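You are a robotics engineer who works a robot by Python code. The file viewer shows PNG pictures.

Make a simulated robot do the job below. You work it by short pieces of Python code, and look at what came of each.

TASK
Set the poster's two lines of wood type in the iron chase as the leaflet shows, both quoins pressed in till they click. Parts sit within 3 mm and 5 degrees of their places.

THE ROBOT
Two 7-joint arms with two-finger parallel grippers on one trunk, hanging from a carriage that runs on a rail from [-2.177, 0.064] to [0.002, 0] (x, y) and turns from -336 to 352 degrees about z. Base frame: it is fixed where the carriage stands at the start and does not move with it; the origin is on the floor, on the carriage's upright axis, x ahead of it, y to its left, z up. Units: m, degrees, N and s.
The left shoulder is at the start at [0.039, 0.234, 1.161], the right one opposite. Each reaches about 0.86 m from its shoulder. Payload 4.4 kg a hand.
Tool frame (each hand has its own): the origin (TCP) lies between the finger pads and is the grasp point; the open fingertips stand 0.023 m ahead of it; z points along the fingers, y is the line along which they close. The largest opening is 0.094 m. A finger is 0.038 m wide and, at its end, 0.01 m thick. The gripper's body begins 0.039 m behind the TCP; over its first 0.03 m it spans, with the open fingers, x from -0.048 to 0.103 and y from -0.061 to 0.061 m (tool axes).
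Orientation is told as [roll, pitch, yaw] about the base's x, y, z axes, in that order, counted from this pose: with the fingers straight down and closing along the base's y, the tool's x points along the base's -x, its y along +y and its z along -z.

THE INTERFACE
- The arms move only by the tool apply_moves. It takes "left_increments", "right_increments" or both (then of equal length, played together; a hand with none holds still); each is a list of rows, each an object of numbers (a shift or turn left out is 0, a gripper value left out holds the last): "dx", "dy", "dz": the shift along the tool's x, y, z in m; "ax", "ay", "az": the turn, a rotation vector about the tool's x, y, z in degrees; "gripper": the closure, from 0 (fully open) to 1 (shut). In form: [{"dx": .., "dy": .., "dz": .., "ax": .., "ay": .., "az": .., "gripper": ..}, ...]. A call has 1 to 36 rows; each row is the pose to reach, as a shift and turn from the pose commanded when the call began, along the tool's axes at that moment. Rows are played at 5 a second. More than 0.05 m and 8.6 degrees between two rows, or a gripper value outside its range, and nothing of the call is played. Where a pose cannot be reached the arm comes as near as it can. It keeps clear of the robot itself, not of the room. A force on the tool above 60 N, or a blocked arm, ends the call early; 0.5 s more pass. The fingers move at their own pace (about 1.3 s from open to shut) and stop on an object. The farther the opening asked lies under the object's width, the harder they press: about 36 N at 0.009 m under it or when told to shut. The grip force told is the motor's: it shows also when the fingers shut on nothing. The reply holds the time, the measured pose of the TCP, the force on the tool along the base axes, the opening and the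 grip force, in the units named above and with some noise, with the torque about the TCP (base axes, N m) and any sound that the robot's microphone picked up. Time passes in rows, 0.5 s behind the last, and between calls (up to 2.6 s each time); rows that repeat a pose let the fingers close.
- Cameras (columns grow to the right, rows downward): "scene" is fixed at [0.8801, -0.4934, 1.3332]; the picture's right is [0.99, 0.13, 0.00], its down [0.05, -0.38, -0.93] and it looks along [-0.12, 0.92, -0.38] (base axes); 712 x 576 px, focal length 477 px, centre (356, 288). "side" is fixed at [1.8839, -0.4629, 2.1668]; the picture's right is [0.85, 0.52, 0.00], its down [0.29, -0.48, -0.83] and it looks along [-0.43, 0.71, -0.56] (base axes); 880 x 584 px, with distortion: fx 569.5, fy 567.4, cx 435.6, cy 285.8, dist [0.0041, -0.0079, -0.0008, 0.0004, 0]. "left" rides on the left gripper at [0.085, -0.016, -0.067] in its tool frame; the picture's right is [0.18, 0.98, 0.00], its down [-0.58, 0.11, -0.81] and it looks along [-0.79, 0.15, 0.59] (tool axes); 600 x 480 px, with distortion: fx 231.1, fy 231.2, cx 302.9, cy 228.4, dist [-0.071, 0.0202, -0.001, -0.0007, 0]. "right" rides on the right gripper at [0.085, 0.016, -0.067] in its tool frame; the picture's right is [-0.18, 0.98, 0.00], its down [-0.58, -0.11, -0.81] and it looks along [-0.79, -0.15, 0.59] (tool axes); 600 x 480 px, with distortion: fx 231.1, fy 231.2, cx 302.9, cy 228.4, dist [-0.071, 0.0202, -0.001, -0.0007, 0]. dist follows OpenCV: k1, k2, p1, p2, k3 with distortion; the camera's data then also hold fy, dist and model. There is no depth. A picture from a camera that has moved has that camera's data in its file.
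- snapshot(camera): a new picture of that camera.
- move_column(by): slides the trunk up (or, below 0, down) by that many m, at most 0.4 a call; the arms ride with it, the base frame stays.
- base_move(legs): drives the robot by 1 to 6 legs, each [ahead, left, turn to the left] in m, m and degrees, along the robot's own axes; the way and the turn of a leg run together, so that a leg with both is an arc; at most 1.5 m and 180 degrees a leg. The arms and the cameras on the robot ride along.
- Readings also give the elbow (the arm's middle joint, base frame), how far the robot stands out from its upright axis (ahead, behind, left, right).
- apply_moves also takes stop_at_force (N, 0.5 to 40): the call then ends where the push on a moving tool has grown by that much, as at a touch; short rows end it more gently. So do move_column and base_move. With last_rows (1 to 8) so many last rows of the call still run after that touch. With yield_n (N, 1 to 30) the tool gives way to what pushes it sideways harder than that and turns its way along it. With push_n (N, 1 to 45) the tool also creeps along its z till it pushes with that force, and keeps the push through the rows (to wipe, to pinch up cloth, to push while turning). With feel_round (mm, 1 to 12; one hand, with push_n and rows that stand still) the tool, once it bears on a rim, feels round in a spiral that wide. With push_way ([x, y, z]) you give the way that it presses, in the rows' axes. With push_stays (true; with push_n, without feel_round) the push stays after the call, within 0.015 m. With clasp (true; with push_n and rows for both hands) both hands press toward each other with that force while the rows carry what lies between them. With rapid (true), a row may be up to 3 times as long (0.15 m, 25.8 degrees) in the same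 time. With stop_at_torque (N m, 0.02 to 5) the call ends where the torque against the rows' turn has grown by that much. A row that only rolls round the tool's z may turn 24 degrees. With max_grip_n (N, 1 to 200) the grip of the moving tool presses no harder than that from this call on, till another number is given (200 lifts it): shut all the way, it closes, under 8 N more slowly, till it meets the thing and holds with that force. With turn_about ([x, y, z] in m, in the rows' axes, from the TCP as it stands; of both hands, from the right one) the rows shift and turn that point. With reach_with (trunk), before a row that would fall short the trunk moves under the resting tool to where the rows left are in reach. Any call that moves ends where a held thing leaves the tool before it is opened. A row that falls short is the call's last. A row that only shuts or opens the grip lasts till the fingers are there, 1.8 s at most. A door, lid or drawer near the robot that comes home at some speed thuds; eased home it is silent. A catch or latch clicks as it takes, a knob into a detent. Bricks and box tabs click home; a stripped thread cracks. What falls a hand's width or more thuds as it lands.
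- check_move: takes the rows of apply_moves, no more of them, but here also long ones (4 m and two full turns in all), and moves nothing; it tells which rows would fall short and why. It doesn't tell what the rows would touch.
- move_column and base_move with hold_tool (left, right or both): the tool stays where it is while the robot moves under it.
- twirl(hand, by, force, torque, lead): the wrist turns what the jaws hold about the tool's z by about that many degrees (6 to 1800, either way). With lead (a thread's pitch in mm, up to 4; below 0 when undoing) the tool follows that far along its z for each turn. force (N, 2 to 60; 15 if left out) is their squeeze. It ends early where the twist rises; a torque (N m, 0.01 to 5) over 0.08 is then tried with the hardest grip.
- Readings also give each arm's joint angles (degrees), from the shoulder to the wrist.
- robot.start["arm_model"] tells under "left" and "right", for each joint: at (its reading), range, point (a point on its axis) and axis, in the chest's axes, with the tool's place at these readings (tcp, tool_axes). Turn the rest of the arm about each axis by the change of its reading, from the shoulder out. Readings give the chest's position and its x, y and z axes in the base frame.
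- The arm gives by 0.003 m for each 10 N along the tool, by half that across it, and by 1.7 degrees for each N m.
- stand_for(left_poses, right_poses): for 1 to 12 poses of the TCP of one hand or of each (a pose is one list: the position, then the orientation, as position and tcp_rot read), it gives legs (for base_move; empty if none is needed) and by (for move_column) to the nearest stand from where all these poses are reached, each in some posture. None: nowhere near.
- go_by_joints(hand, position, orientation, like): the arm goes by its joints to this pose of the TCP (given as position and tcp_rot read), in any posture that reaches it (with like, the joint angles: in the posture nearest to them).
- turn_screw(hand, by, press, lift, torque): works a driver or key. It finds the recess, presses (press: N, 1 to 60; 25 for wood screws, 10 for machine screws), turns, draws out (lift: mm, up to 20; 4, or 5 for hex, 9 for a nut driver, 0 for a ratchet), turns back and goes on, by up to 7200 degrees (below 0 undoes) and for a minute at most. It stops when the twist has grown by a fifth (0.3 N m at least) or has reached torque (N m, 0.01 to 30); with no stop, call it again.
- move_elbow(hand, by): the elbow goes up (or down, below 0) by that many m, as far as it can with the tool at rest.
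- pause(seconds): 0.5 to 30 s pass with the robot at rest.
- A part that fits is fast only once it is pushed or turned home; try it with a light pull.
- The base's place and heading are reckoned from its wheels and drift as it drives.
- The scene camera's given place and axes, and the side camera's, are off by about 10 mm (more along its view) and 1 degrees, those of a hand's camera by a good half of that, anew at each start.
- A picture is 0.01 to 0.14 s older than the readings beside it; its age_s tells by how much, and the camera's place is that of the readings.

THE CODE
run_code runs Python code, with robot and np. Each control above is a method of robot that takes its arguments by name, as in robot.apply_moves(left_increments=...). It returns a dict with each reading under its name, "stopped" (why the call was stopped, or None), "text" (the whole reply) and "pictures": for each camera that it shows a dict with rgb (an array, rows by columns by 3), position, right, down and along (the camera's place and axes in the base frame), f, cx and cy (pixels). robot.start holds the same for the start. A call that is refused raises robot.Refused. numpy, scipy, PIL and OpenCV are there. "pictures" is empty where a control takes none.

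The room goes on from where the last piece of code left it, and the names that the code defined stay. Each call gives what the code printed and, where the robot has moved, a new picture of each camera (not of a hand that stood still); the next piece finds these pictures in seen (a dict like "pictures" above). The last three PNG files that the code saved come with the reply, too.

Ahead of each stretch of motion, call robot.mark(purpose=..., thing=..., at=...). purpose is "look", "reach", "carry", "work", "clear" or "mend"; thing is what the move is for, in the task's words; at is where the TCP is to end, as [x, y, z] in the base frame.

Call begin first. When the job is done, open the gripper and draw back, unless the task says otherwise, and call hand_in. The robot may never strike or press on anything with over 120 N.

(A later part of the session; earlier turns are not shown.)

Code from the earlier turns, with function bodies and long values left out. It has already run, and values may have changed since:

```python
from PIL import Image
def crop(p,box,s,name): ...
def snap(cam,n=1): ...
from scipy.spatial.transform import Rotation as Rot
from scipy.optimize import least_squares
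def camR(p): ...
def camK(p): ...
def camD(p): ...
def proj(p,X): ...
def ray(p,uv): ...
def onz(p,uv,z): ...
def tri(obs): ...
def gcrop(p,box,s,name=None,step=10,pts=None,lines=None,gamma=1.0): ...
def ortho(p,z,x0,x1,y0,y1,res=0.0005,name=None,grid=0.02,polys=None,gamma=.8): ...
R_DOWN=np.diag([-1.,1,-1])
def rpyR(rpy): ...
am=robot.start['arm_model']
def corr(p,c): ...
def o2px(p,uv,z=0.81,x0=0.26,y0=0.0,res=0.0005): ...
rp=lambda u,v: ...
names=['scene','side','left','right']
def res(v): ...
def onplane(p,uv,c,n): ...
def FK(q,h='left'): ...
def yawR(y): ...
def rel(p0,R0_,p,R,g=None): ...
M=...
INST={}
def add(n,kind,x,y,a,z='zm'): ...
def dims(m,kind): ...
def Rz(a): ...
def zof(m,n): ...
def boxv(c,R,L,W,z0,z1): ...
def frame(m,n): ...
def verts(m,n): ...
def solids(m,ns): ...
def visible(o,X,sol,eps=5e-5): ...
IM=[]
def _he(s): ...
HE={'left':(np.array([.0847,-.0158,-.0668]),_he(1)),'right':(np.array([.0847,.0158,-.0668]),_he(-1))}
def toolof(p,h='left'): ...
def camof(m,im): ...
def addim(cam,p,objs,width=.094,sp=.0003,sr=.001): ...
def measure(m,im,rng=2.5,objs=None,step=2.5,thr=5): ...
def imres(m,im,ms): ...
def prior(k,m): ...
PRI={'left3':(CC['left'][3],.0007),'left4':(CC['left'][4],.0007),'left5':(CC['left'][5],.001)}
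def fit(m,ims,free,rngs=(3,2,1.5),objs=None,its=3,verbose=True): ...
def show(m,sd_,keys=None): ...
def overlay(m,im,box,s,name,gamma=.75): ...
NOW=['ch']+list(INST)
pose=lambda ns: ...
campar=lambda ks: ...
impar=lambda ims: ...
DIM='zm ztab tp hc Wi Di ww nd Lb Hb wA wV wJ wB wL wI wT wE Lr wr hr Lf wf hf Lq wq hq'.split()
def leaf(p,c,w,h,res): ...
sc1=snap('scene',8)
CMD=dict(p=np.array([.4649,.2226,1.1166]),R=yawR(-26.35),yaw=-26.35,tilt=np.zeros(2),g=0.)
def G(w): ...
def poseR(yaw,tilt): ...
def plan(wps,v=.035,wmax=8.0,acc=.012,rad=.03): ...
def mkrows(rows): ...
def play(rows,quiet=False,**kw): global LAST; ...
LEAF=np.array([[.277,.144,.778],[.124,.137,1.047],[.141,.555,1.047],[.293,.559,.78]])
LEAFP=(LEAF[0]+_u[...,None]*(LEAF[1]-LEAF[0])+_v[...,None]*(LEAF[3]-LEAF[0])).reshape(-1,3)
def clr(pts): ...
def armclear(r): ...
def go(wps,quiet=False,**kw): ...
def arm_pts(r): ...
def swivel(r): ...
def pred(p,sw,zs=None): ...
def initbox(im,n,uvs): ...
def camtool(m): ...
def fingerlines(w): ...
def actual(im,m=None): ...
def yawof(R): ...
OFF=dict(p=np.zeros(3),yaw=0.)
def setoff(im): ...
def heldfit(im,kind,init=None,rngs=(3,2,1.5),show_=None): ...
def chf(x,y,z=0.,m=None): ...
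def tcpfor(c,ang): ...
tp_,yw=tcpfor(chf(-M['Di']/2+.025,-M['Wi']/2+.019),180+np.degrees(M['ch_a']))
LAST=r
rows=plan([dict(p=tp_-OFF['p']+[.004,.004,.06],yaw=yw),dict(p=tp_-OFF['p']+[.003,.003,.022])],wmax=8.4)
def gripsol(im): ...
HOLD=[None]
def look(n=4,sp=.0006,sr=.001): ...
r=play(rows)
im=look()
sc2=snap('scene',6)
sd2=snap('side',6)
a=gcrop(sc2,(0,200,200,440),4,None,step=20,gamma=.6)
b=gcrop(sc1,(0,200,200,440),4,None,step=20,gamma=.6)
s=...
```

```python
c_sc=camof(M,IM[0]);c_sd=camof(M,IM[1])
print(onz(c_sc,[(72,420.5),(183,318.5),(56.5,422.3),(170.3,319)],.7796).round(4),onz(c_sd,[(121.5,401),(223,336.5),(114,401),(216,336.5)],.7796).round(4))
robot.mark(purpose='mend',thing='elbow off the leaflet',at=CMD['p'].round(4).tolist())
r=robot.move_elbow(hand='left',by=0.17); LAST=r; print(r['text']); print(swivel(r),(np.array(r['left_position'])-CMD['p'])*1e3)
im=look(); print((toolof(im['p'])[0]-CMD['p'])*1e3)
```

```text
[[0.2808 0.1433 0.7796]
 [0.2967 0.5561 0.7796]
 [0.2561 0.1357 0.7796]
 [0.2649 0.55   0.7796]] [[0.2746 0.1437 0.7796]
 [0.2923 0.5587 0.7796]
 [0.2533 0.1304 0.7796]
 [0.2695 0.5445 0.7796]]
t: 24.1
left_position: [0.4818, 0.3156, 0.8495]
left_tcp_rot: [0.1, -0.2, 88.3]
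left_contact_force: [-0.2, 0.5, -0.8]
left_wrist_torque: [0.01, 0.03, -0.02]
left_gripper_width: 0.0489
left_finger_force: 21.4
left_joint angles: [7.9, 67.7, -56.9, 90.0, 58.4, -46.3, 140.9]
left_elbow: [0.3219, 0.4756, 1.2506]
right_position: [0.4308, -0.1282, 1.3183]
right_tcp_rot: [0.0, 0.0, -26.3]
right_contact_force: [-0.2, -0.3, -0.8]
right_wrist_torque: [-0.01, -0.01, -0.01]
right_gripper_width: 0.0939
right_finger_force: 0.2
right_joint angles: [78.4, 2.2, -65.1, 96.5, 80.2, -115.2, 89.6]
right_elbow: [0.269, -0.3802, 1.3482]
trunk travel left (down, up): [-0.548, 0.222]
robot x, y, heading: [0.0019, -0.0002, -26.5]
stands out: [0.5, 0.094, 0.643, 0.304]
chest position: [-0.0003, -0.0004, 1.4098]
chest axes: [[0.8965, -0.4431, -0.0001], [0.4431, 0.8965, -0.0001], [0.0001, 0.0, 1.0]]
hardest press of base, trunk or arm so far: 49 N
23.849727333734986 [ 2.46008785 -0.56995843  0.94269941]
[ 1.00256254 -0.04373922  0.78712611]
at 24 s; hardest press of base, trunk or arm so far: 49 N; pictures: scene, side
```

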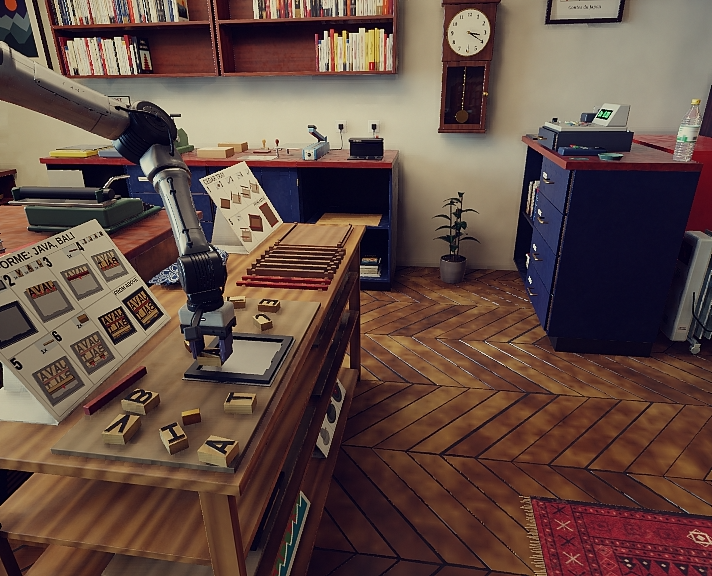

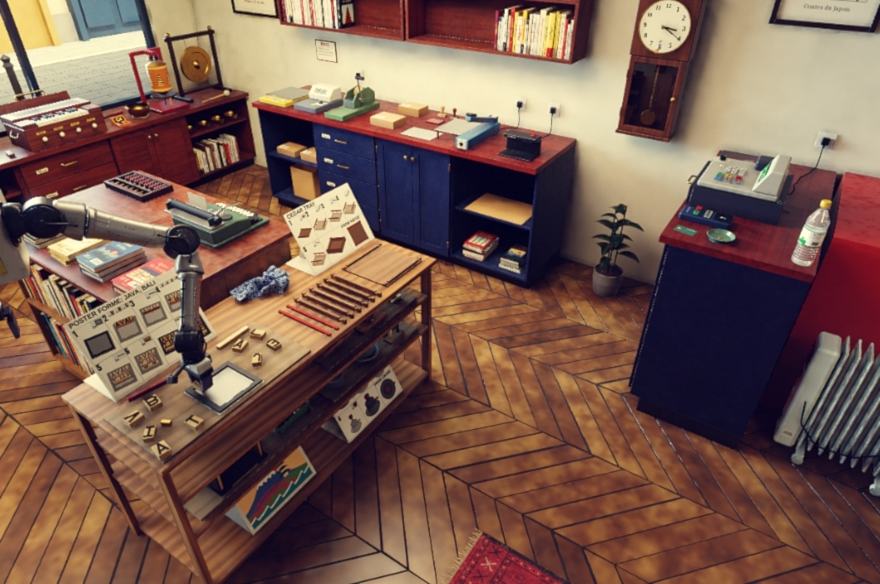

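```python
LEAF=LEAF+np.array([-.024,-.010,0]); LEAFP=LEAFP+np.array([-.024,-.010,0])
_A=np.array(am['left']['axis']);_A=_A/np.linalg.norm(_A,axis=1,keepdims=True);_P=np.array(am['left']['point']);_at=np.array(am['left']['at']);RNG=np.array(am['left']['range'])
def FKJ(q):
    R=np.eye(3);t=np.zeros(3);pts=[];axs=[]
    Rs=Rot.from_rotvec(_A*np.radians(np.array(q)-_at)[:,None]).as_matrix()
    for i in range(7):
        pts.append(R@_P[i]+t);axs.append(R@_A[i]); t=R@(_P[i]-Rs[i]@_P[i])+t;R=R@Rs[i]
    p=R@np.array(am['left']['tcp'])+t; pts=np.array(pts);axs=np.array(axs)
    return p,R@np.array(am['left']['tool_axes']).T,pts,np.r_[np.cross(axs,p-pts).T,axs.T]
def simarm(q0,rows,chest,axes,pull=0.,qref=None,W=np.ones(7),sub=4):
    q=np.array(q0,float);A=np.array(axes);out=[]
    for s in rows:
        pt=A@(s[:3]-chest);Rt=A@poseR(s[3],s[4:6])
        for k in range(sub+1):
            p,R,pts,J=FKJ(q); e=np.r_[pt-p,Rot.from_matrix(Rt@R.T).as_rotvec()]/max(1,sub-k)
            Ji=(J/W).T@np.linalg.inv((J/W)@J.T+1e-7*np.eye(6)); dq=np.degrees(Ji@e)
            if pull and k<sub: dq+=(np.eye(7)-Ji@J)@(qref-q)*pull/sub
            q+=dq
        out.append(q.copy())
    return np.array(out)
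_save=dict(CMD)
def mk(p,yaw,wps,**k):
    CMD.update(p=np.array(p),yaw=yaw,g=0.); return plan(wps,**k)
AX=LAST['chest axes']
DATA=[([16.1,79.8,3.7,133.8,96.8,-111.3,46.2],mk([.4649,.2226,1.1166],-26.35,[dict(p=[.505,.43,.96],yaw=-55)]),1.2097,[-45.7,61.4,50.6,111.7,72.3,-98.5,-29.7]),
([-45.7,61.4,50.6,111.7,72.3,-98.5,-29.7],mk([.505,.43,.96],-55,[dict(p=[.550,.62,.955],yaw=-70),dict(p=[.5425,.695,.895],yaw=-75),dict(p=[.5425,.695,.855])]),1.2097,[-26.7,70.9,25.8,43.7,79.6,-76.4,-102.0]),
([-26.7,70.9,25.8,43.7,79.6,-76.4,-102.0],mk([.5425,.695,.855],-75,[dict(p=[.5395,.6978,.8121],yaw=-78.9)],v=.012),1.2097,[-11.1,68.3,13.8,33.4,76.4,-73.9,-112.0]),
([-11.1,68.3,13.8,33.4,76.4,-73.9,-112.0],rows,1.4097,[-14.2,25.3,15.9,89.9,27.8,-82.8,100.1])]
CMD.update(_save)
for pull,qref in [(0,None),(.01,RNG.mean(1)),(.03,RNG.mean(1)),(.01,_at)]:
    print(pull)
    for q0,rw,z,q1 in DATA: print((simarm(q0,rw,np.array([-.001,0,z]),AX,pull,qref)[-1]-q1).round(1))
```

```text
0
[ 16.7  -8.1  -4.1   0.2  -9.  -12.4  -5.3]
[-0.5  0.5 -0.8  0.1  1.2  0.6 -0. ]
[-1.9 -0.   0.9  1.3  0.6  0.7  0.8]
[ 0.7 -3.   3.3  0.4 -2.5 -1.7 -3. ]
0.01
[ 16.9  -8.2  -4.2   0.2  -9.2 -12.5  -5.4]
[ 3.2 -2.   3.2  0.1 -5.9 -2.5 -0.7]
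[-1.6 -0.4  2.   1.3 -0.7  0.3  0.7]
[ 2.  -6.2  6.7  0.4 -5.6 -3.3 -6.6]
0.03
[ 17.3  -8.5  -4.2   0.2  -9.4 -12.8  -5.6]
[  8.1  -5.    8.3   0.1 -15.1  -6.3  -2.2]
[-1.  -1.1  4.   1.3 -3.2 -0.5  0.5]
[  4.4 -11.1  12.2   0.4 -10.7  -5.4 -12.5]
0.01
[ 16.3  -8.   -4.1   0.2  -8.8 -12.1  -5.2]
[ 1.  -0.5  0.8  0.1 -1.6 -0.6 -0.3]
[-1.9  0.1  0.5  1.3  1.   0.9  0.9]
[-0.3 -0.4  0.6  0.4 -0.1 -0.4 -0.3]
at 24 s; hardest press of base, trunk or arm so far: 49 N; pictures: none, as the robot has not moved
```

```python
def precheck(rows,q0=None,verbose=True):
    ch=np.array(LAST['chest position']); Qs=simarm(LAST['left_joint angles'] if q0 is None else q0,rows,ch,AX,.01,_at)
    Ps=[FKJ(q)[2]@np.array(AX)+ch for q in Qs]; c=min(clr(p).min() for p in Ps); mg=np.minimum(Qs-RNG[:,0],RNG[:,1]-Qs).min(0)
    if verbose: print('   pre: clear %.3f'%c,'margin',mg.round(0),'q',Qs[-1].round(0),'sw %.0f'%swivel({'left_joint angles':Qs[-1],'chest axes':AX,'chest position':ch}))
    return c,mg.min(),Qs[-1]
_play=play
def play(rows,quiet=False,minclr=.10,minmg=5,**kw):
    c,mg,q=precheck(rows,verbose=not quiet); assert c>minclr and mg>minmg,(c,mg)
    return _play(rows,quiet,**kw)
def ptfit(im,pairs):
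    ks=['im%d_%d'%(im['id'],i) for i in range(6)]
    def f(v):
        M.update(zip(ks,v)); c=camof(M,im)
        return np.r_[np.concatenate([proj(c,X)-uv for X,uv in pairs]),v/np.r_[[.002]*3,[.005]*3]]
    s=least_squares(f,np.zeros(6)); print(f(s.x).round(1),s.x.round(4))
V=verts(M,'ch'); cv=lambda u,v:np.array([u/2.6-.5,v/2.6-.5])
pairs=[(V[3],cv(69,93)),(V[2],cv(1079,294)),(V[8],cv(963,353)),(V[19],cv(256,236)),(V[9],cv(818,671)),(V[10],cv(453,635))]
for i in IM[-2:]:
    ptfit(i,pairs); i['sp']=.004; fit(M,[i],impar([i]),rngs=(3,2)); i['sp']=.0006
def bundle(ims=None,rngs=(2,1.5),extra=[]):
    ims=ims or IM; objs=sorted({o for i in ims for o in i['objs']})
    return fit(M,ims,DIM+pose(objs)+campar(names)+impar(ims)+extra,rngs=rngs,its=2)
DIM+=['nw','ny']
sd_=bundle(); show(M,sd_,DIM+pose(['ch'])+campar(['left'])+impar(IM[-6:]))
overlay(M,IM[-1],(0,0,600,280),2.6,'a.png',gamma=.6)
```

```text
[-0.3 -0.8  0.3 -0.1 -0.6  0.8  1.2  0.4 -1.   0.1 -0.   0.1 -0.1 -0.5
  0.6 -0.  -0.2 -0.5] [-0.0001 -0.001   0.0012 -0.     -0.0011 -0.0026]
[(509, 0.19)]
[-0.4 -0.6  0.3 -0.5 -0.6  0.6  1.1  0.5 -0.8  0.2  0.1  0.3 -0.1 -0.3
  0.2 -0.5 -0.1 -0.3] [-0.0002 -0.0005  0.0004 -0.0023 -0.0004 -0.0013]
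[(509, 0.21)]
[(703, 0.14), (386, 0.18), (952, 0.15), (613, 0.13), (912, 0.15), (599, 0.11), (917, 0.2), (423, 0.12), (224, 0.2), (378, 0.17), (513, 0.17), (513, 0.19)]
zm=791.34(0.83), ztab=779.55(0.98), tp=2.37(0.22), hc=9.44(0.10), Wi=145.50(0.28), Di=141.63(0.30), ww=17.71(0.06), nd=3.89(0.10), Lb=50.22(0.16), Hb=19.29(0.13), wA=38.33(0.21), wV=38.03(0.27), wJ=30.69(0.25), wB=39.93(0.58), wL=36.29(0.35), wI=30.38(0.35), wT=34.47(0.67), wE=32.53(0.44), Lr=143.27(1.01), wr=11.73(0.14), hr=16.66(0.25), Lf=144.08(0.53), wf=19.24(0.14), hf=16.36(0.18), Lq=28.85(0.72), wq=11.86(0.34), hq=18.65(0.47), nw=31.13(0.71), ny=36.06(0.37), ch_x=522.98(0.34), ch_y=365.64(0.33), ch_a=-1.65(0.10), left0=-0.18(0.06), left1=0.00(0.08), left2=-0.09(0.07), left3=-3.06(0.45), left4=1.77(0.62), left5=-6.30(0.63), im6_0=-0.00(0.08), im6_1=0.00(0.07), im6_2=-0.08(0.06), im6_3=-0.16(0.54), im6_4=-0.02(0.52), im6_5=-0.47(0.44), im7_0=0.03(0.05), im7_1=0.02(0.05), im7_2=0.01(0.05), im7_3=-0.61(0.45), im7_4=-0.40(0.39), im7_5=0.32(0.44), im8_0=-0.01(0.05), im8_1=-0.01(0.05), im8_2=-0.02(0.05), im8_3=0.43(0.51), im8_4=0.48(0.40), im8_5=-0.40(0.49), im9_0=-0.01(0.05), im9_1=-0.01(0.05), im9_2=-0.00(0.05), im9_3=0.07(0.49), im9_4=0.05(0.47), im9_5=0.02(0.50), im10_0=-0.00(0.05), im10_1=-0.03(0.05), im10_2=0.07(0.04), im10_3=0.44(0.41), im10_4=-0.37(0.35), im10_5=-0.78(0.37), im11_0=-0.00(0.05), im11_1=0.01(0.05), im11_2=-0.04(0.04), im11_3=-0.67(0.41), im11_4=-0.07(0.35), im11_5=0.66(0.37)
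at 24 s; hardest press of base, trunk or arm so far: 49 N; pictures: a.png
```

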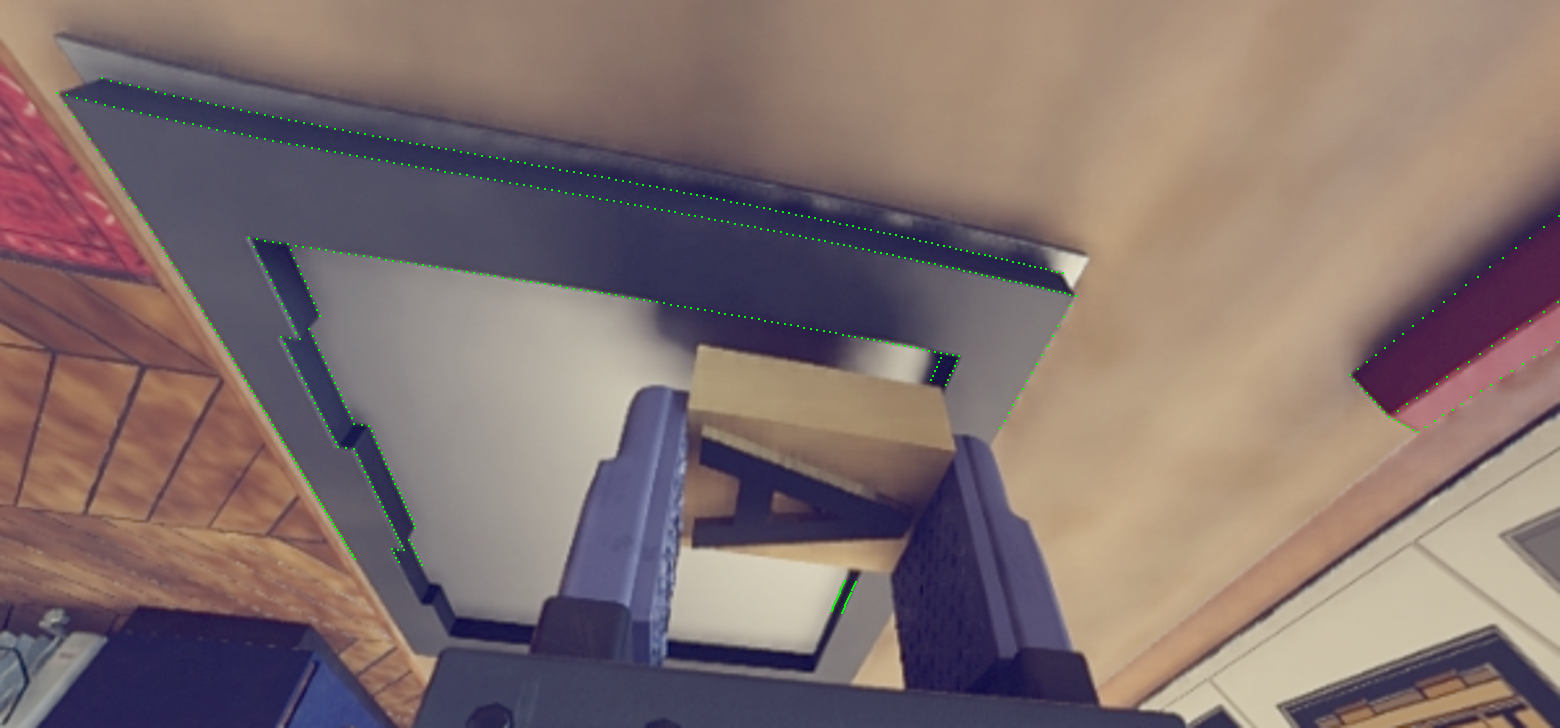

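```python
CH=['ch']
def tochase(X,m=None):
    m=m or M; return (np.array(X)-[m['ch_x'],m['ch_y'],m['zm']+m['tp']])@Rz(m['ch_a'])
def where(im):
    t,R=actual(im);c,Rb=frame(M,'H');T=R@R_DOWN.T;c=tochase(t+T@c);Rb=Rz(M['ch_a']).T@T@Rb
    V=tochase(verts(M,'H')@T.T+t)[4:]
    print('   held: c',(c*1e3).round(2),'ang',round(np.degrees(np.arctan2(Rb[1,0],Rb[0,0]))%360,2),'tilt',np.degrees(Rb[:2,2]).round(2),
      'x from head wall',((np.array([V[:,0].min(),V[:,0].max()])+M['Di']/2)*1e3).round(2),'y from -wall',((np.array([V[:,1].min(),V[:,1].max()])+M['Wi']/2)*1e3).round(2),'z',(V[:,2].min()*1e3).round(2))
    return c,Rb
def locate(im,objs=None,rngs=(4,2.5,1.5)):
    s=fit(M,[im],impar([im]),rngs=rngs,objs=objs); show(M,s,impar([im])); setoff(im)
im=IM[-1]; PRI['Hz']=(-.0348,.0005); h=heldfit(im,'A'); setoff(im); where(im)
def target(x,y,z=0.,ang=180):
    """x: centre from the head wall; y: centre from the -y wall"""
    t,yw=tcpfor(chf(x-M['Di']/2,y-M['Wi']/2,z),ang+np.degrees(M['ch_a'])); return t-OFF['p'],yw-OFF['yaw']
t0,yw=target(.025+.0018,.019+.0018,.010);t1,_=target(.025+.0015,.019+.0015,.0012);t2,_=target(.025+.0003,.019+.0003,.0006)
robot.mark(purpose='carry',thing='wood type A',at=(t2+OFF['p']).round(4).tolist())
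rows=plan([dict(p=t0,yaw=yw,v=.008),dict(p=t1,v=.004,r=.001),dict(p=t2,v=.001)],acc=.004)
r=play(rows); im=look(); locate(im); h=heldfit(im,'A'); where(im)
overlay(M,im,(150,60,500,280),4.4,'a.png',gamma=.6)
```

```text
[(112, 0.12)]
H_x=-2.01(0.27), H_y=0.03(0.20), Hz=-35.16(0.31), H_a=89.88(0.24), H_r=0.62(0.27), H_p=-0.29(0.38)
off [1.56 0.55 0.35] [ 0.18 -0.09 -0.08]
   held: c [-40.63 -52.01  20.04] ang 179.89 tilt [0.21 0.43] x from head wall [ 5.04 55.33] y from -wall [ 1.53 39.95] z 19.8
   pre: clear 0.267 margin [ 70.  79.  91.  54. 106.  69.  31.] q [  4.  65. -53.  87.  57. -46. 139.] sw 21
n 9 stop None cmd [ 0.4745  0.315   0.8291 88.5541] cam-cmd [0.5 1.5 1.1] [ 0.3  -0.21  0.15] read-cmd [0.5 1.5 1.1] F [2.3, 1.0, -1.6] T [0.02, -0.04, -0.04] w 0.0489 21.6 ["left joints allow a turn about the tool's z of: [330.0, -180.0]", 'hardest press of base, trunk or arm so far: 49 N']
   q [7.1, 65.4, -57.0, 87.3, 57.0, -45.0, 141.0] elbow [0.3226, 0.4711, 1.2356] chest [0.0, -0.0003, 1.4097] clear [0.278 0.275]
[(514, 0.18)]
im12_0=-0.02(0.05), im12_1=0.01(0.04), im12_2=-0.00(0.03), im12_3=0.55(0.19), im12_4=0.58(0.12), im12_5=-0.14(0.09)
off [1.48 1.42 0.73] [ 0.22 -0.15  0.26]
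[(62, 0.16)]
H_x=-1.87(0.42), H_y=-0.02(0.25), Hz=-35.24(0.38), H_a=89.93(0.26), H_r=0.50(0.36), H_p=-0.22(0.42)
   held: c [-45.47 -52.31   0.89] ang 180.4 tilt [0.07 0.28] x from head wall [ 0.11 50.59] y from -wall [ 1.1  39.78] z 0.77
at 26 s; hardest press of base, trunk or arm so far: 49 N; pictures: scene, left, side, a.png
```

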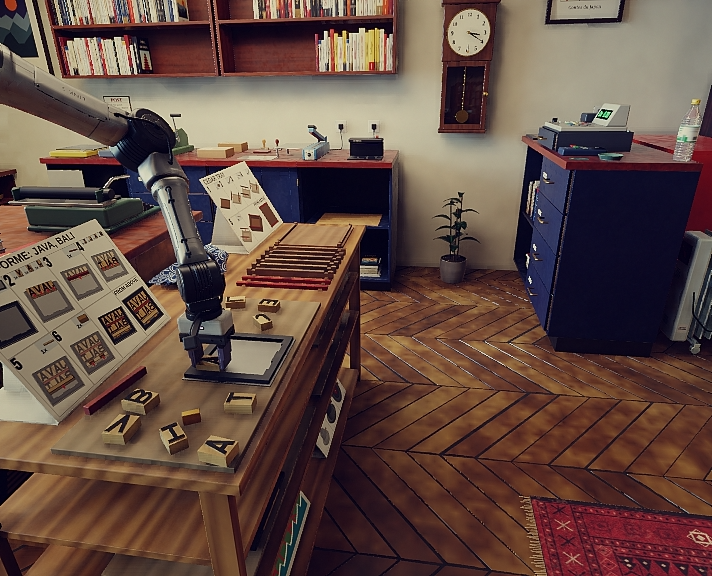

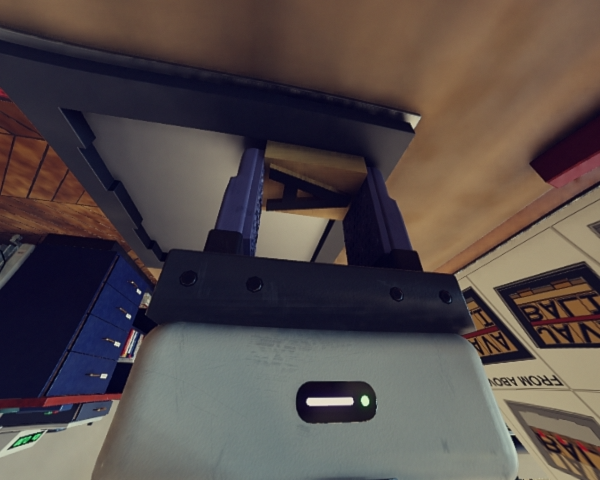

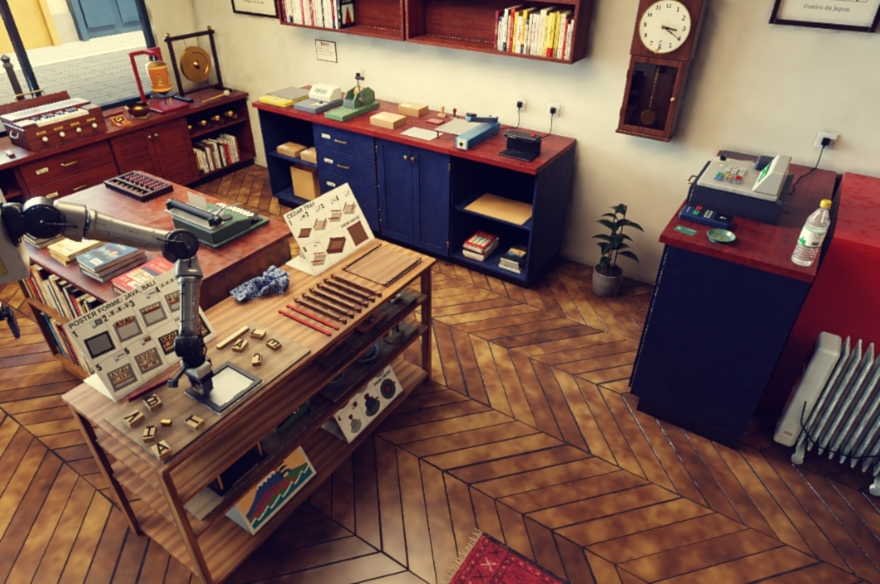

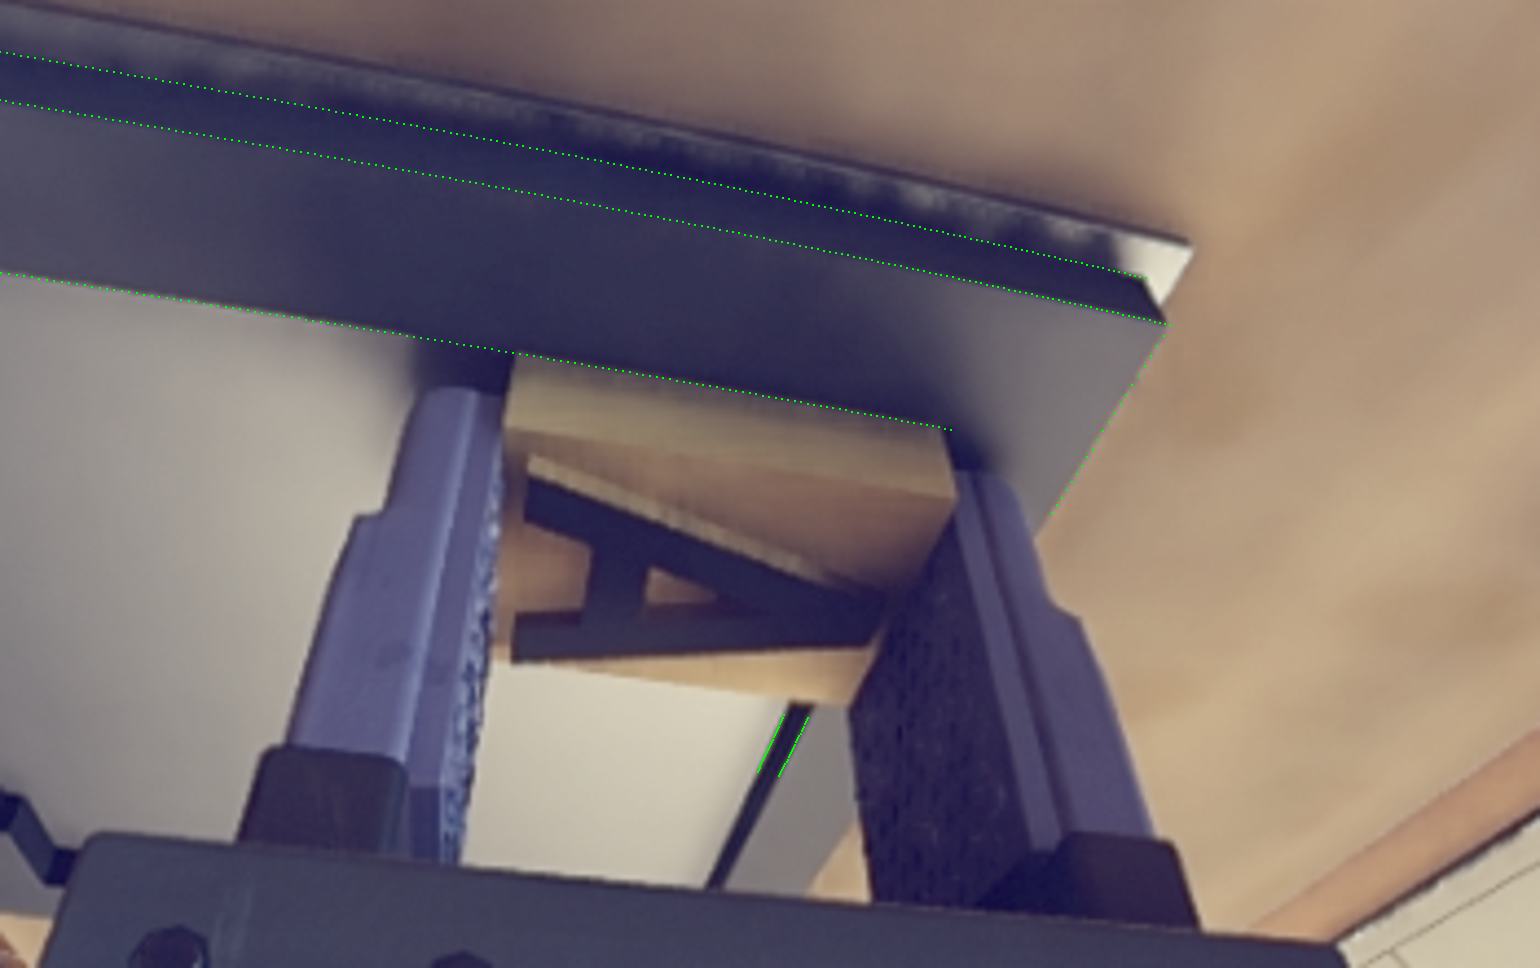

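```python
rows=plan([dict(d=[0,-.0012,-.0008],yaw=CMD['yaw']-.35,v=.001)],acc=.004)
r=play(rows,True); im=look(); locate(im); h=heldfit(im,'A'); where(im)
```

```text
n 2 stop None cmd [ 0.4745  0.3138  0.8283 88.2041] cam-cmd [0.9 0.7 0.8] [0.4  0.09 0.1 ] read-cmd [0.9 0.7 0.8] F [1.1, 1.9, 2.1] T [0.02, -0.08, 0.08] w 0.0489 21.0 ["left joints allow a turn about the tool's z of: [330.0, -180.0]", 'hardest press of base, trunk or arm so far: 49 N']
[(452, 0.19)]
im13_0=0.01(0.05), im13_1=0.02(0.04), im13_2=-0.05(0.03), im13_3=-0.37(0.19), im13_4=-0.38(0.12), im13_5=-0.01(0.09)
off [1.53 1.2  1.56] [0.31 0.08 0.18]
[(64, 0.16)]
H_x=-1.91(0.45), H_y=0.02(0.26), Hz=-35.21(0.40), H_a=89.93(0.26), H_r=0.53(0.37), H_p=-0.20(0.42)
   held: c [-45.58 -53.72   0.95] ang 179.97 tilt [0.3  0.22] x from head wall [ 0.12 50.36] y from -wall [-0.14 38.21] z 0.74
at 27 s; hardest press of base, trunk or arm so far: 49 N; pictures: scene, side
```

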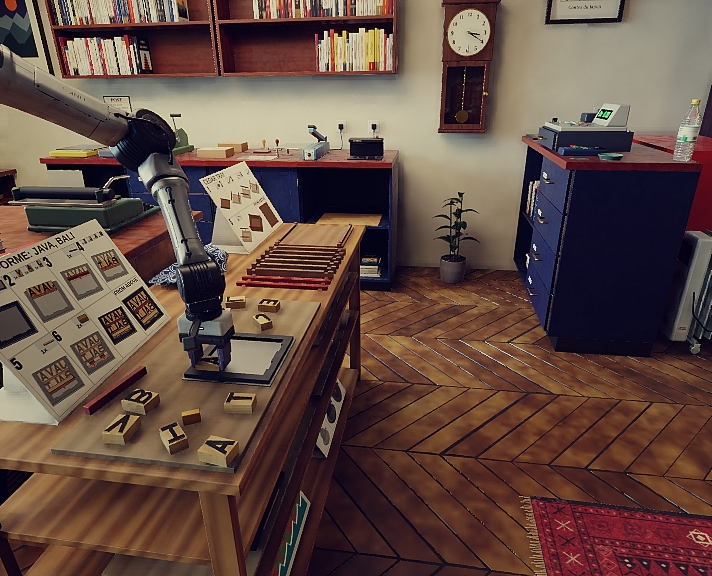

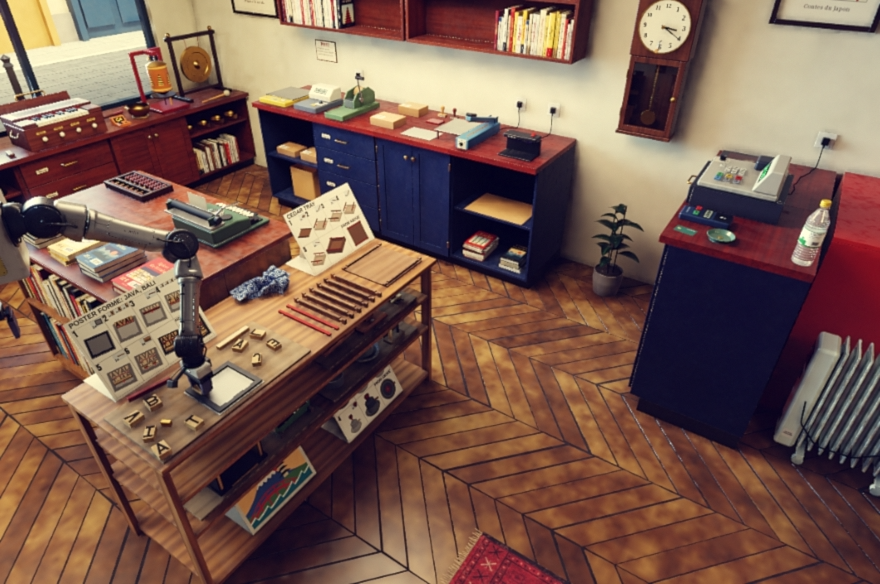

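```python
def setdown(im,name,kind):
    t,R=actual(im);c,Rb=frame(M,'H');T=R@R_DOWN.T;c=t+T@c;Rb=T@Rb
    add(name,kind,c[0],c[1],np.degrees(np.arctan2(Rb[1,0],Rb[0,0])),'bed'); NOW.append(name); HOLD[0]=None
def cur(): return np.r_[CMD['p'],CMD['yaw'],CMD['tilt'],CMD['g']]
def release(w,d=(0,0,.035),thing='wood type',pre=None):
    rows=[] if pre is None else list(pre); s=(cur() if pre is None else rows[-1]).copy(); s[6]=G(w); rows.append(s)
    sv=dict(CMD); CMD.update(p=s[:3],yaw=s[3],tilt=s[4:6],g=s[6]); up=plan([dict(d=d)],v=.015,acc=.008); CMD.update(sv)
    robot.mark(purpose='clear',thing=thing,at=(up[-1,:3]+OFF['p']).round(4).tolist())
    return play(np.vstack([rows,up]),True)
def report(ns):
    for n in ns:
        V=tochase(verts(M,n))[4:]+[M['Di']/2,M['Wi']/2,0]
        print('  ',n,'c',(V.mean(0)[:2]*1e3).round(2),'ang %.2f'%(np.degrees(M[n+'_a']-M['ch_a'])%360),'x',(np.array([V[:,0].min(),V[:,0].max()])*1e3).round(2),'y',(np.array([V[:,1].min(),V[:,1].max()])*1e3).round(2))
setdown(im,'a1','A')
r=release(.062,thing='wood type A'); im=look(); locate(im,['ch'])
s=fit(M,[im],pose(['a1'])+impar([im]),rngs=(3,2,1.5)); report(['a1'])
overlay(M,im,(100,20,500,260),3.8,'a.png',gamma=.6)
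def chain(seq):
    sv=dict(CMD);q=LAST['left_joint angles']
    for nm,p,yaw in seq:
        p=np.r_[p[:2],.828]
        rw=plan([dict(p=np.r_[CMD['p'][:2],.88]),dict(p=p+[0,0,.05],yaw=yaw),dict(p=p)]); print(nm,end=''); q=precheck(rw,q)[2]; CMD.update(p=p,yaw=yaw)
    CMD.update(sv)
xy=lambda n:np.array([M[n+'_x'],M[n+'_y']])
chain([('V',xy('V'),-1),('v',chf(-.045,-.015),-92),('A1',xy('A1'),-101),('a',chf(-.045,.023),-92),('J',xy('J'),42),('j',chf(-.045,.06),-92),('R',xy('R'),-102),('r',chf(0,0),-92),
 ('I',xy('I'),-136),('i',chf(.03,-.057),-92),('L',xy('L'),-73),('l',chf(.03,-.02),88),('A2',xy('A2'),17.5),('a',chf(.03,.015),88),('B',xy('B'),79),('b',chf(.03,.055),-92),('F',xy('F'),-90),('f',chf(.06,0),-92),
 ('Q1',xy('Q1'),42),('q',chf(.08,.036),-2),('Q2',xy('Q2'),-61),('q',chf(.08,-.036),-2)])
```

```text
n 6 stop None cmd [ 0.4745  0.3138  0.8633 88.2041] cam-cmd [ 1.   0.6 -0. ] [ 0.3  -0.01  0.1 ] read-cmd [ 1.   0.6 -0. ] F [1.1, 0.6, -0.1] T [-0.06, -0.02, 0.0] w 0.0621 0.1 ["left joints allow a turn about the tool's z of: [330.0, -30.0]", 'hardest press of base, trunk or arm so far: 49 N']
[(566, 0.17)]
im14_0=-0.01(0.05), im14_1=-0.00(0.05), im14_2=0.02(0.04), im14_3=0.06(0.20), im14_4=-0.35(0.15), im14_5=0.41(0.11)
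off [0.93 0.59 0.42] [0.23 0.02 0.25]
[(747, 0.17)]
   a1 c [25.12 19.49] ang 179.96 x [-0.   50.24] y [ 0.31 38.67]
V   pre: clear 0.235 margin [ 72.  71.  80.  36. 106.  46.  28.] q [ 16.  48. -66.  99.  37. -65.  79.] sw -9
v   pre: clear 0.238 margin [82. 71. 74. 35. 99. 45. 93.] q [ 16.  69. -72.  84.  65. -37. -42.] sw 36
A1   pre: clear 0.285 margin [ 82.  60.  75.  50. 100.  48. 125.] q [ 35.  37. -66.  65.  55. -62. -47.] sw -11
a   pre: clear 0.284 margin [ 72.  60.  82.  52.  95.  47. 120.] q [  6.  70. -60.  81.  69. -36. -52.] sw 36
J   pre: clear 0.267 margin [ 62.  69.  87.  51.  69.  74. 120.] q [ -0.  65. -44.  53.  94. -41.  40.] sw 31
j   pre: clear 0.266 margin [ 57.  70. 102.  53.  69.  74. 109.] q [ -6.  69. -45.  76.  73. -38. -63.] sw 33
R   pre: clear 0.163 margin [ 53.  70.  99.  27.  91.  54. 110.] q [-11.  57. -48. 109.  28. -58. -25.] sw 10
r   pre: clear 0.166 margin [ 54.  77.  99.  27.  98.  54. 112.] q [  2.  62. -41.  75.  65. -49. -60.] sw 15
I   pre: clear 0.243 margin [66. 64. 93. 49. 98. 42. 98.] q [ 20.  41. -54.  84.  43. -68. -74.] sw -17
i   pre: clear 0.244 margin [ 73.  65.  93.  50. 104.  43.  99.] q [  8.  55. -40.  73.  59. -56. -58.] sw 2
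L   pre: clear 0.217 margin [ 27.  68. 108.  48.  47.  56.  75.] q [-26.  66. -25.  50. 110. -36. -97.] sw 44
l   pre: clear 0.221 margin [ 25.  68. 114.  50.  48.  55.  55.] q [  2.  53. -27.  71.  58. -58. 114.] sw -3
A2   pre: clear 0.223 margin [ 24.  67. 120.  60.  72.  54.  55.] q [-32.  69. -23.  70.  88. -31.  23.] sw 45
a   pre: clear 0.221 margin [ 23.  67. 124.  62.  72.  55.  61.] q [ -1.  53. -23.  67.  60. -58. 108.] sw -2
B   pre: clear 0.135 margin [ 53.  66. 118.  34. 103.  41.  32.] q [-12.  43. -29. 102.  31. -70. 137.] sw -19
b   pre: clear 0.136 margin [ 53.  67. 103.  33.  87.  40.  34.] q [  7.  61. -43.  62.  76. -47. -75.] sw 17
F   pre: clear 0.174 margin [32. 61. 99. 60. 54. 67. 82.] q [-31.  76. -45.  74. 106. -14. -90.] sw 71
f   pre: clear 0.177 margin [ 29.  60. 102.  58.  54.  58.  83.] q [ 11.  55. -38.  61.  67. -55. -72.] sw 3
Q1   pre: clear 0.173 margin [ 24.  78. 109.  43.  96.  57.  89.] q [-34.  57. -11.  93.  50. -49.  80.] sw 19
q   pre: clear 0.176 margin [ 25.  73. 122.  44.  99.  53.  89.] q [ 11.  50. -25.  51.  63. -59.   6.] sw -9
Q2   pre: clear 0.223 margin [ 70.  67. 104.  50. 100.  43. 160.] q [ 11.  44. -43.  85.  43. -68.  -7.] sw -17
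q   pre: clear 0.225 margin [ 73.  68. 104.  50. 108.  42. 151.] q [ 11.  47. -25.  60.  55. -63.  17.] sw -15
at 29 s; hardest press of base, trunk or arm so far: 49 N; pictures: scene, left, side, a.png
```

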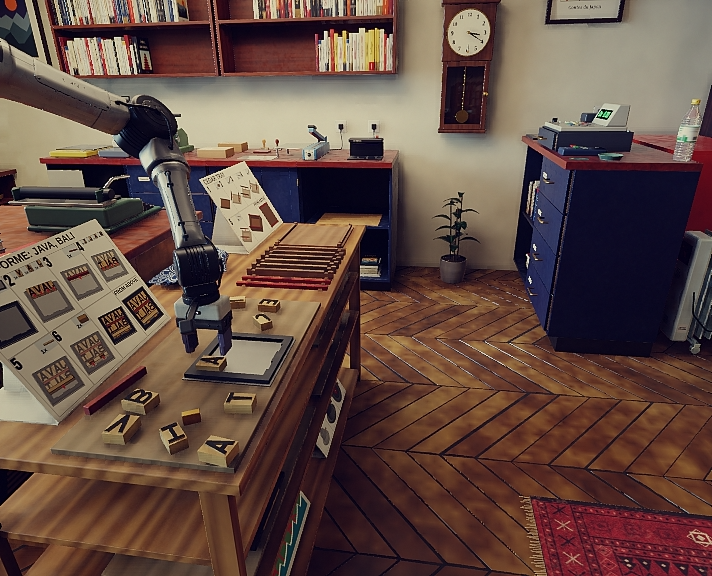

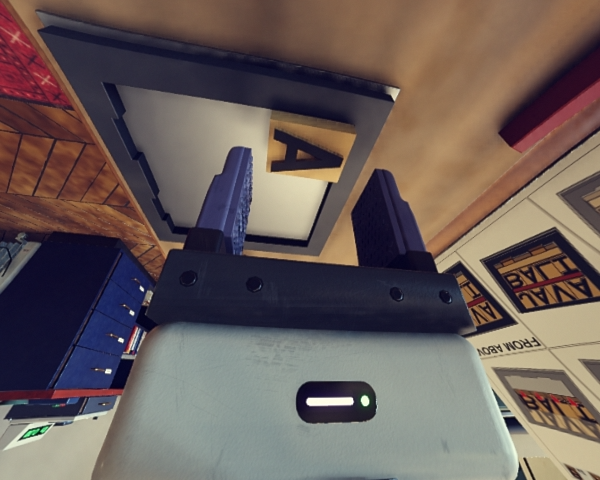

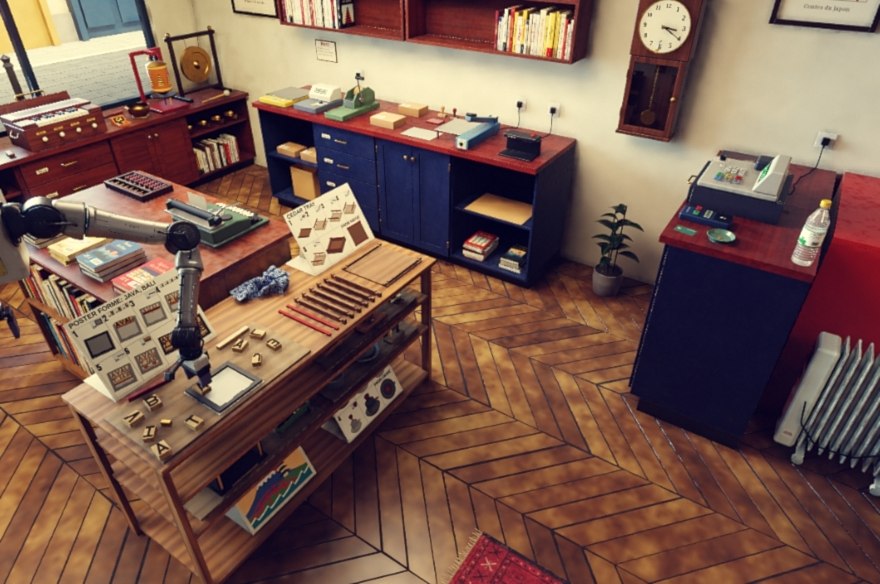

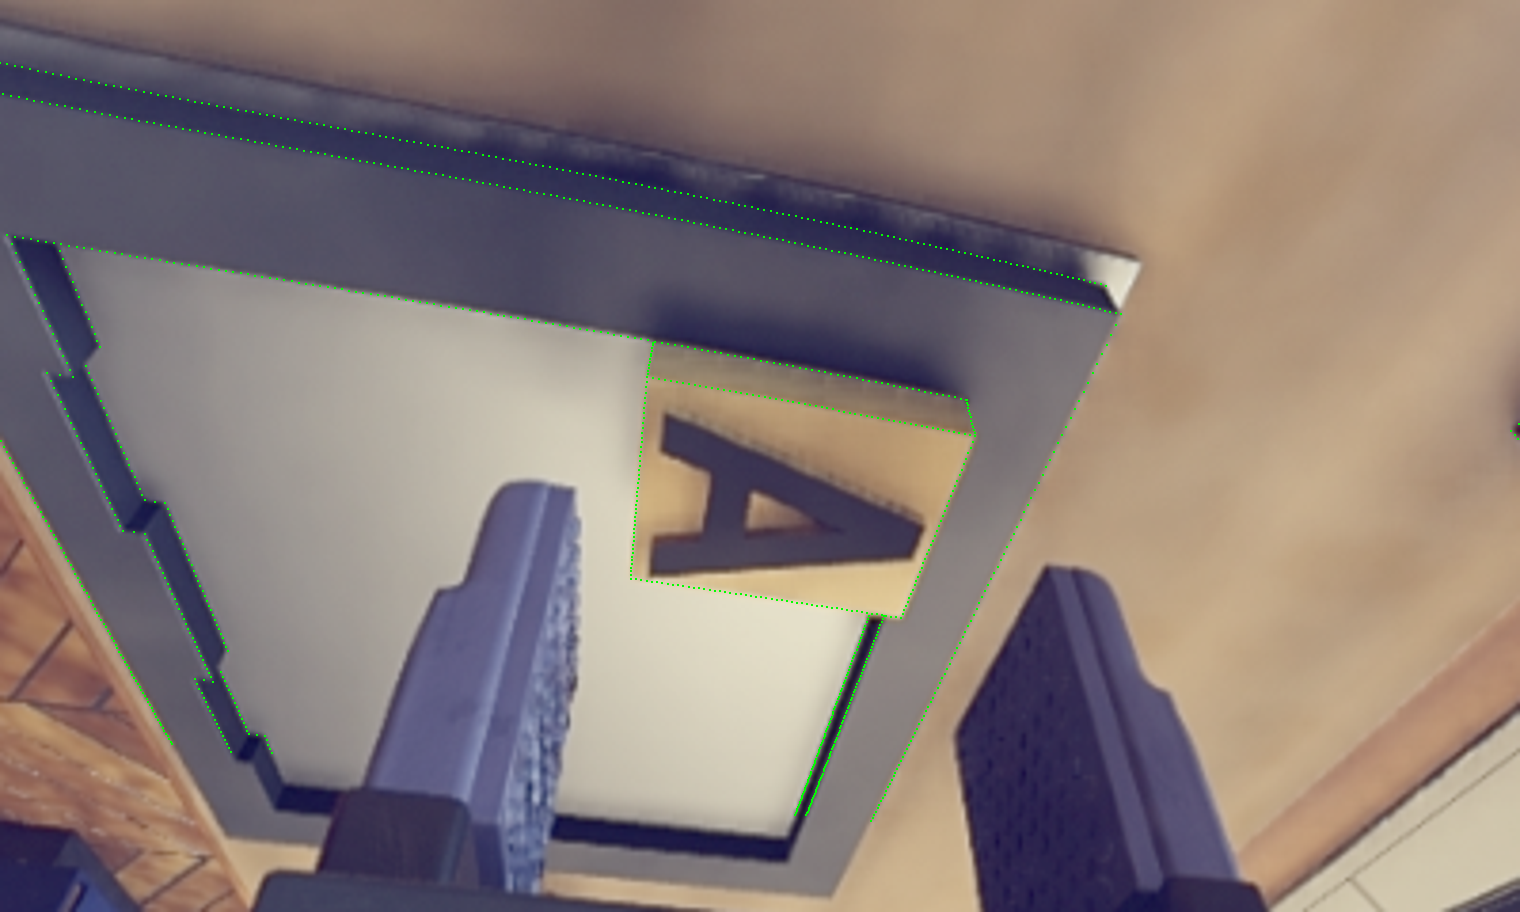

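```python
def grasppose(n,yaw0,lat=0.,tip=.0120,along=0.,across=False):
    c,R=frame(M,n); p=c+R@[along,lat,tip+.023]; y=np.degrees(M[n+'_a'])-(0 if across else 90); y+=180*np.round((yaw0-y)/180)
    return p,y
def hover(n,thing,yaw0,w,h=.028,mid=.012,**k):
    p,y=grasppose(n,yaw0,**k); robot.mark(purpose='reach',thing=thing,at=p.round(4).tolist())
    p=p-OFF['p']
    r=play(plan([dict(p=p+[0,0,h+mid],yaw=y-OFF['yaw'],w=w),dict(p=p+[0,0,h])],wmax=8.4)); im=look()
    fit(M,[im],impar([im]),rngs=(5,3,2),verbose=False)
    PRI.update({k_:(M[k_],.001 if k_[-1]!='a' else .02) for k_ in pose([n])})
    s=fit(M,[im],impar([im])+pose([n]),rngs=(3,2,1.5)); show(M,s,pose([n])+impar([im])); setoff(im)
    for k_ in pose([n]): PRI.pop(k_)
    overlay(M,im,(60,0,560,270),3,'a.png',gamma=.7); return im
def grasp(n,yaw0,force=20,w=None,**k):
    p,y=grasppose(n,yaw0,**k); p=p-OFF['p']
    wp=dict(p=p+[0,0,.013],yaw=y-OFF['yaw'])
    if w: wp['w']=w
    rows=plan([wp,dict(p=p)],v=.01,acc=.006)
    rows=np.vstack([rows,rows[-1]]);rows[-1,6]=1
    r=play(rows,True,max_grip_n=force); im=look(); kind=INST[n]['kind']
    fit(M,[im],impar([im]),rngs=(4,2),verbose=False); setoff(im)
    heldfit(im,kind,n,show_='b.png'); im['objs'].remove(n); NOW.remove(n); HOLD[0]=kind; im['held']=solids(M,['H'])[0]; return im
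im=hover('V','wood type V',-1,.066,lat=-.0035)
```

```text
pre: clear 0.244 margin [ 72.  73.  79.  37. 107.  47.  30.] q [ 18.  50. -67. 105.  38. -67.  81.] sw -8
n 17 stop None cmd [ 0.3974  0.108   0.8539 -1.3044] cam-cmd [ 0.4 -0.3 -1. ] [0.3  0.09 0.2 ] read-cmd [ 0.4 -0.3 -1. ] F [0.0, 0.5, 1.1] T [0.0, -0.01, 0.0] w 0.0652 0.0 ["left joints allow a turn about the tool's z of: [300.0, -160.0]", 'hardest press of base, trunk or arm so far: 49 N']
   q [23.6, 51.3, -75.6, 104.2, 39.0, -64.6, 84.9] elbow [0.3582, 0.3893, 1.1813] chest [-0.0014, -0.0001, 1.411] clear [0.271 0.243]
[(629, 0.16)]
V_x=401.35(0.16), V_y=108.08(0.29), V_a=-91.08(0.32), im15_0=0.05(0.05), im15_1=-0.09(0.03), im15_2=-0.03(0.04), im15_3=0.75(0.29), im15_4=-0.90(0.22), im15_5=0.47(0.16)
off [-0.23  1.16 -1.09] [0.22 0.08 0.16]
at 32 s; hardest press of base, trunk or arm so far: 49 N; pictures: scene, left, side, a.png
```

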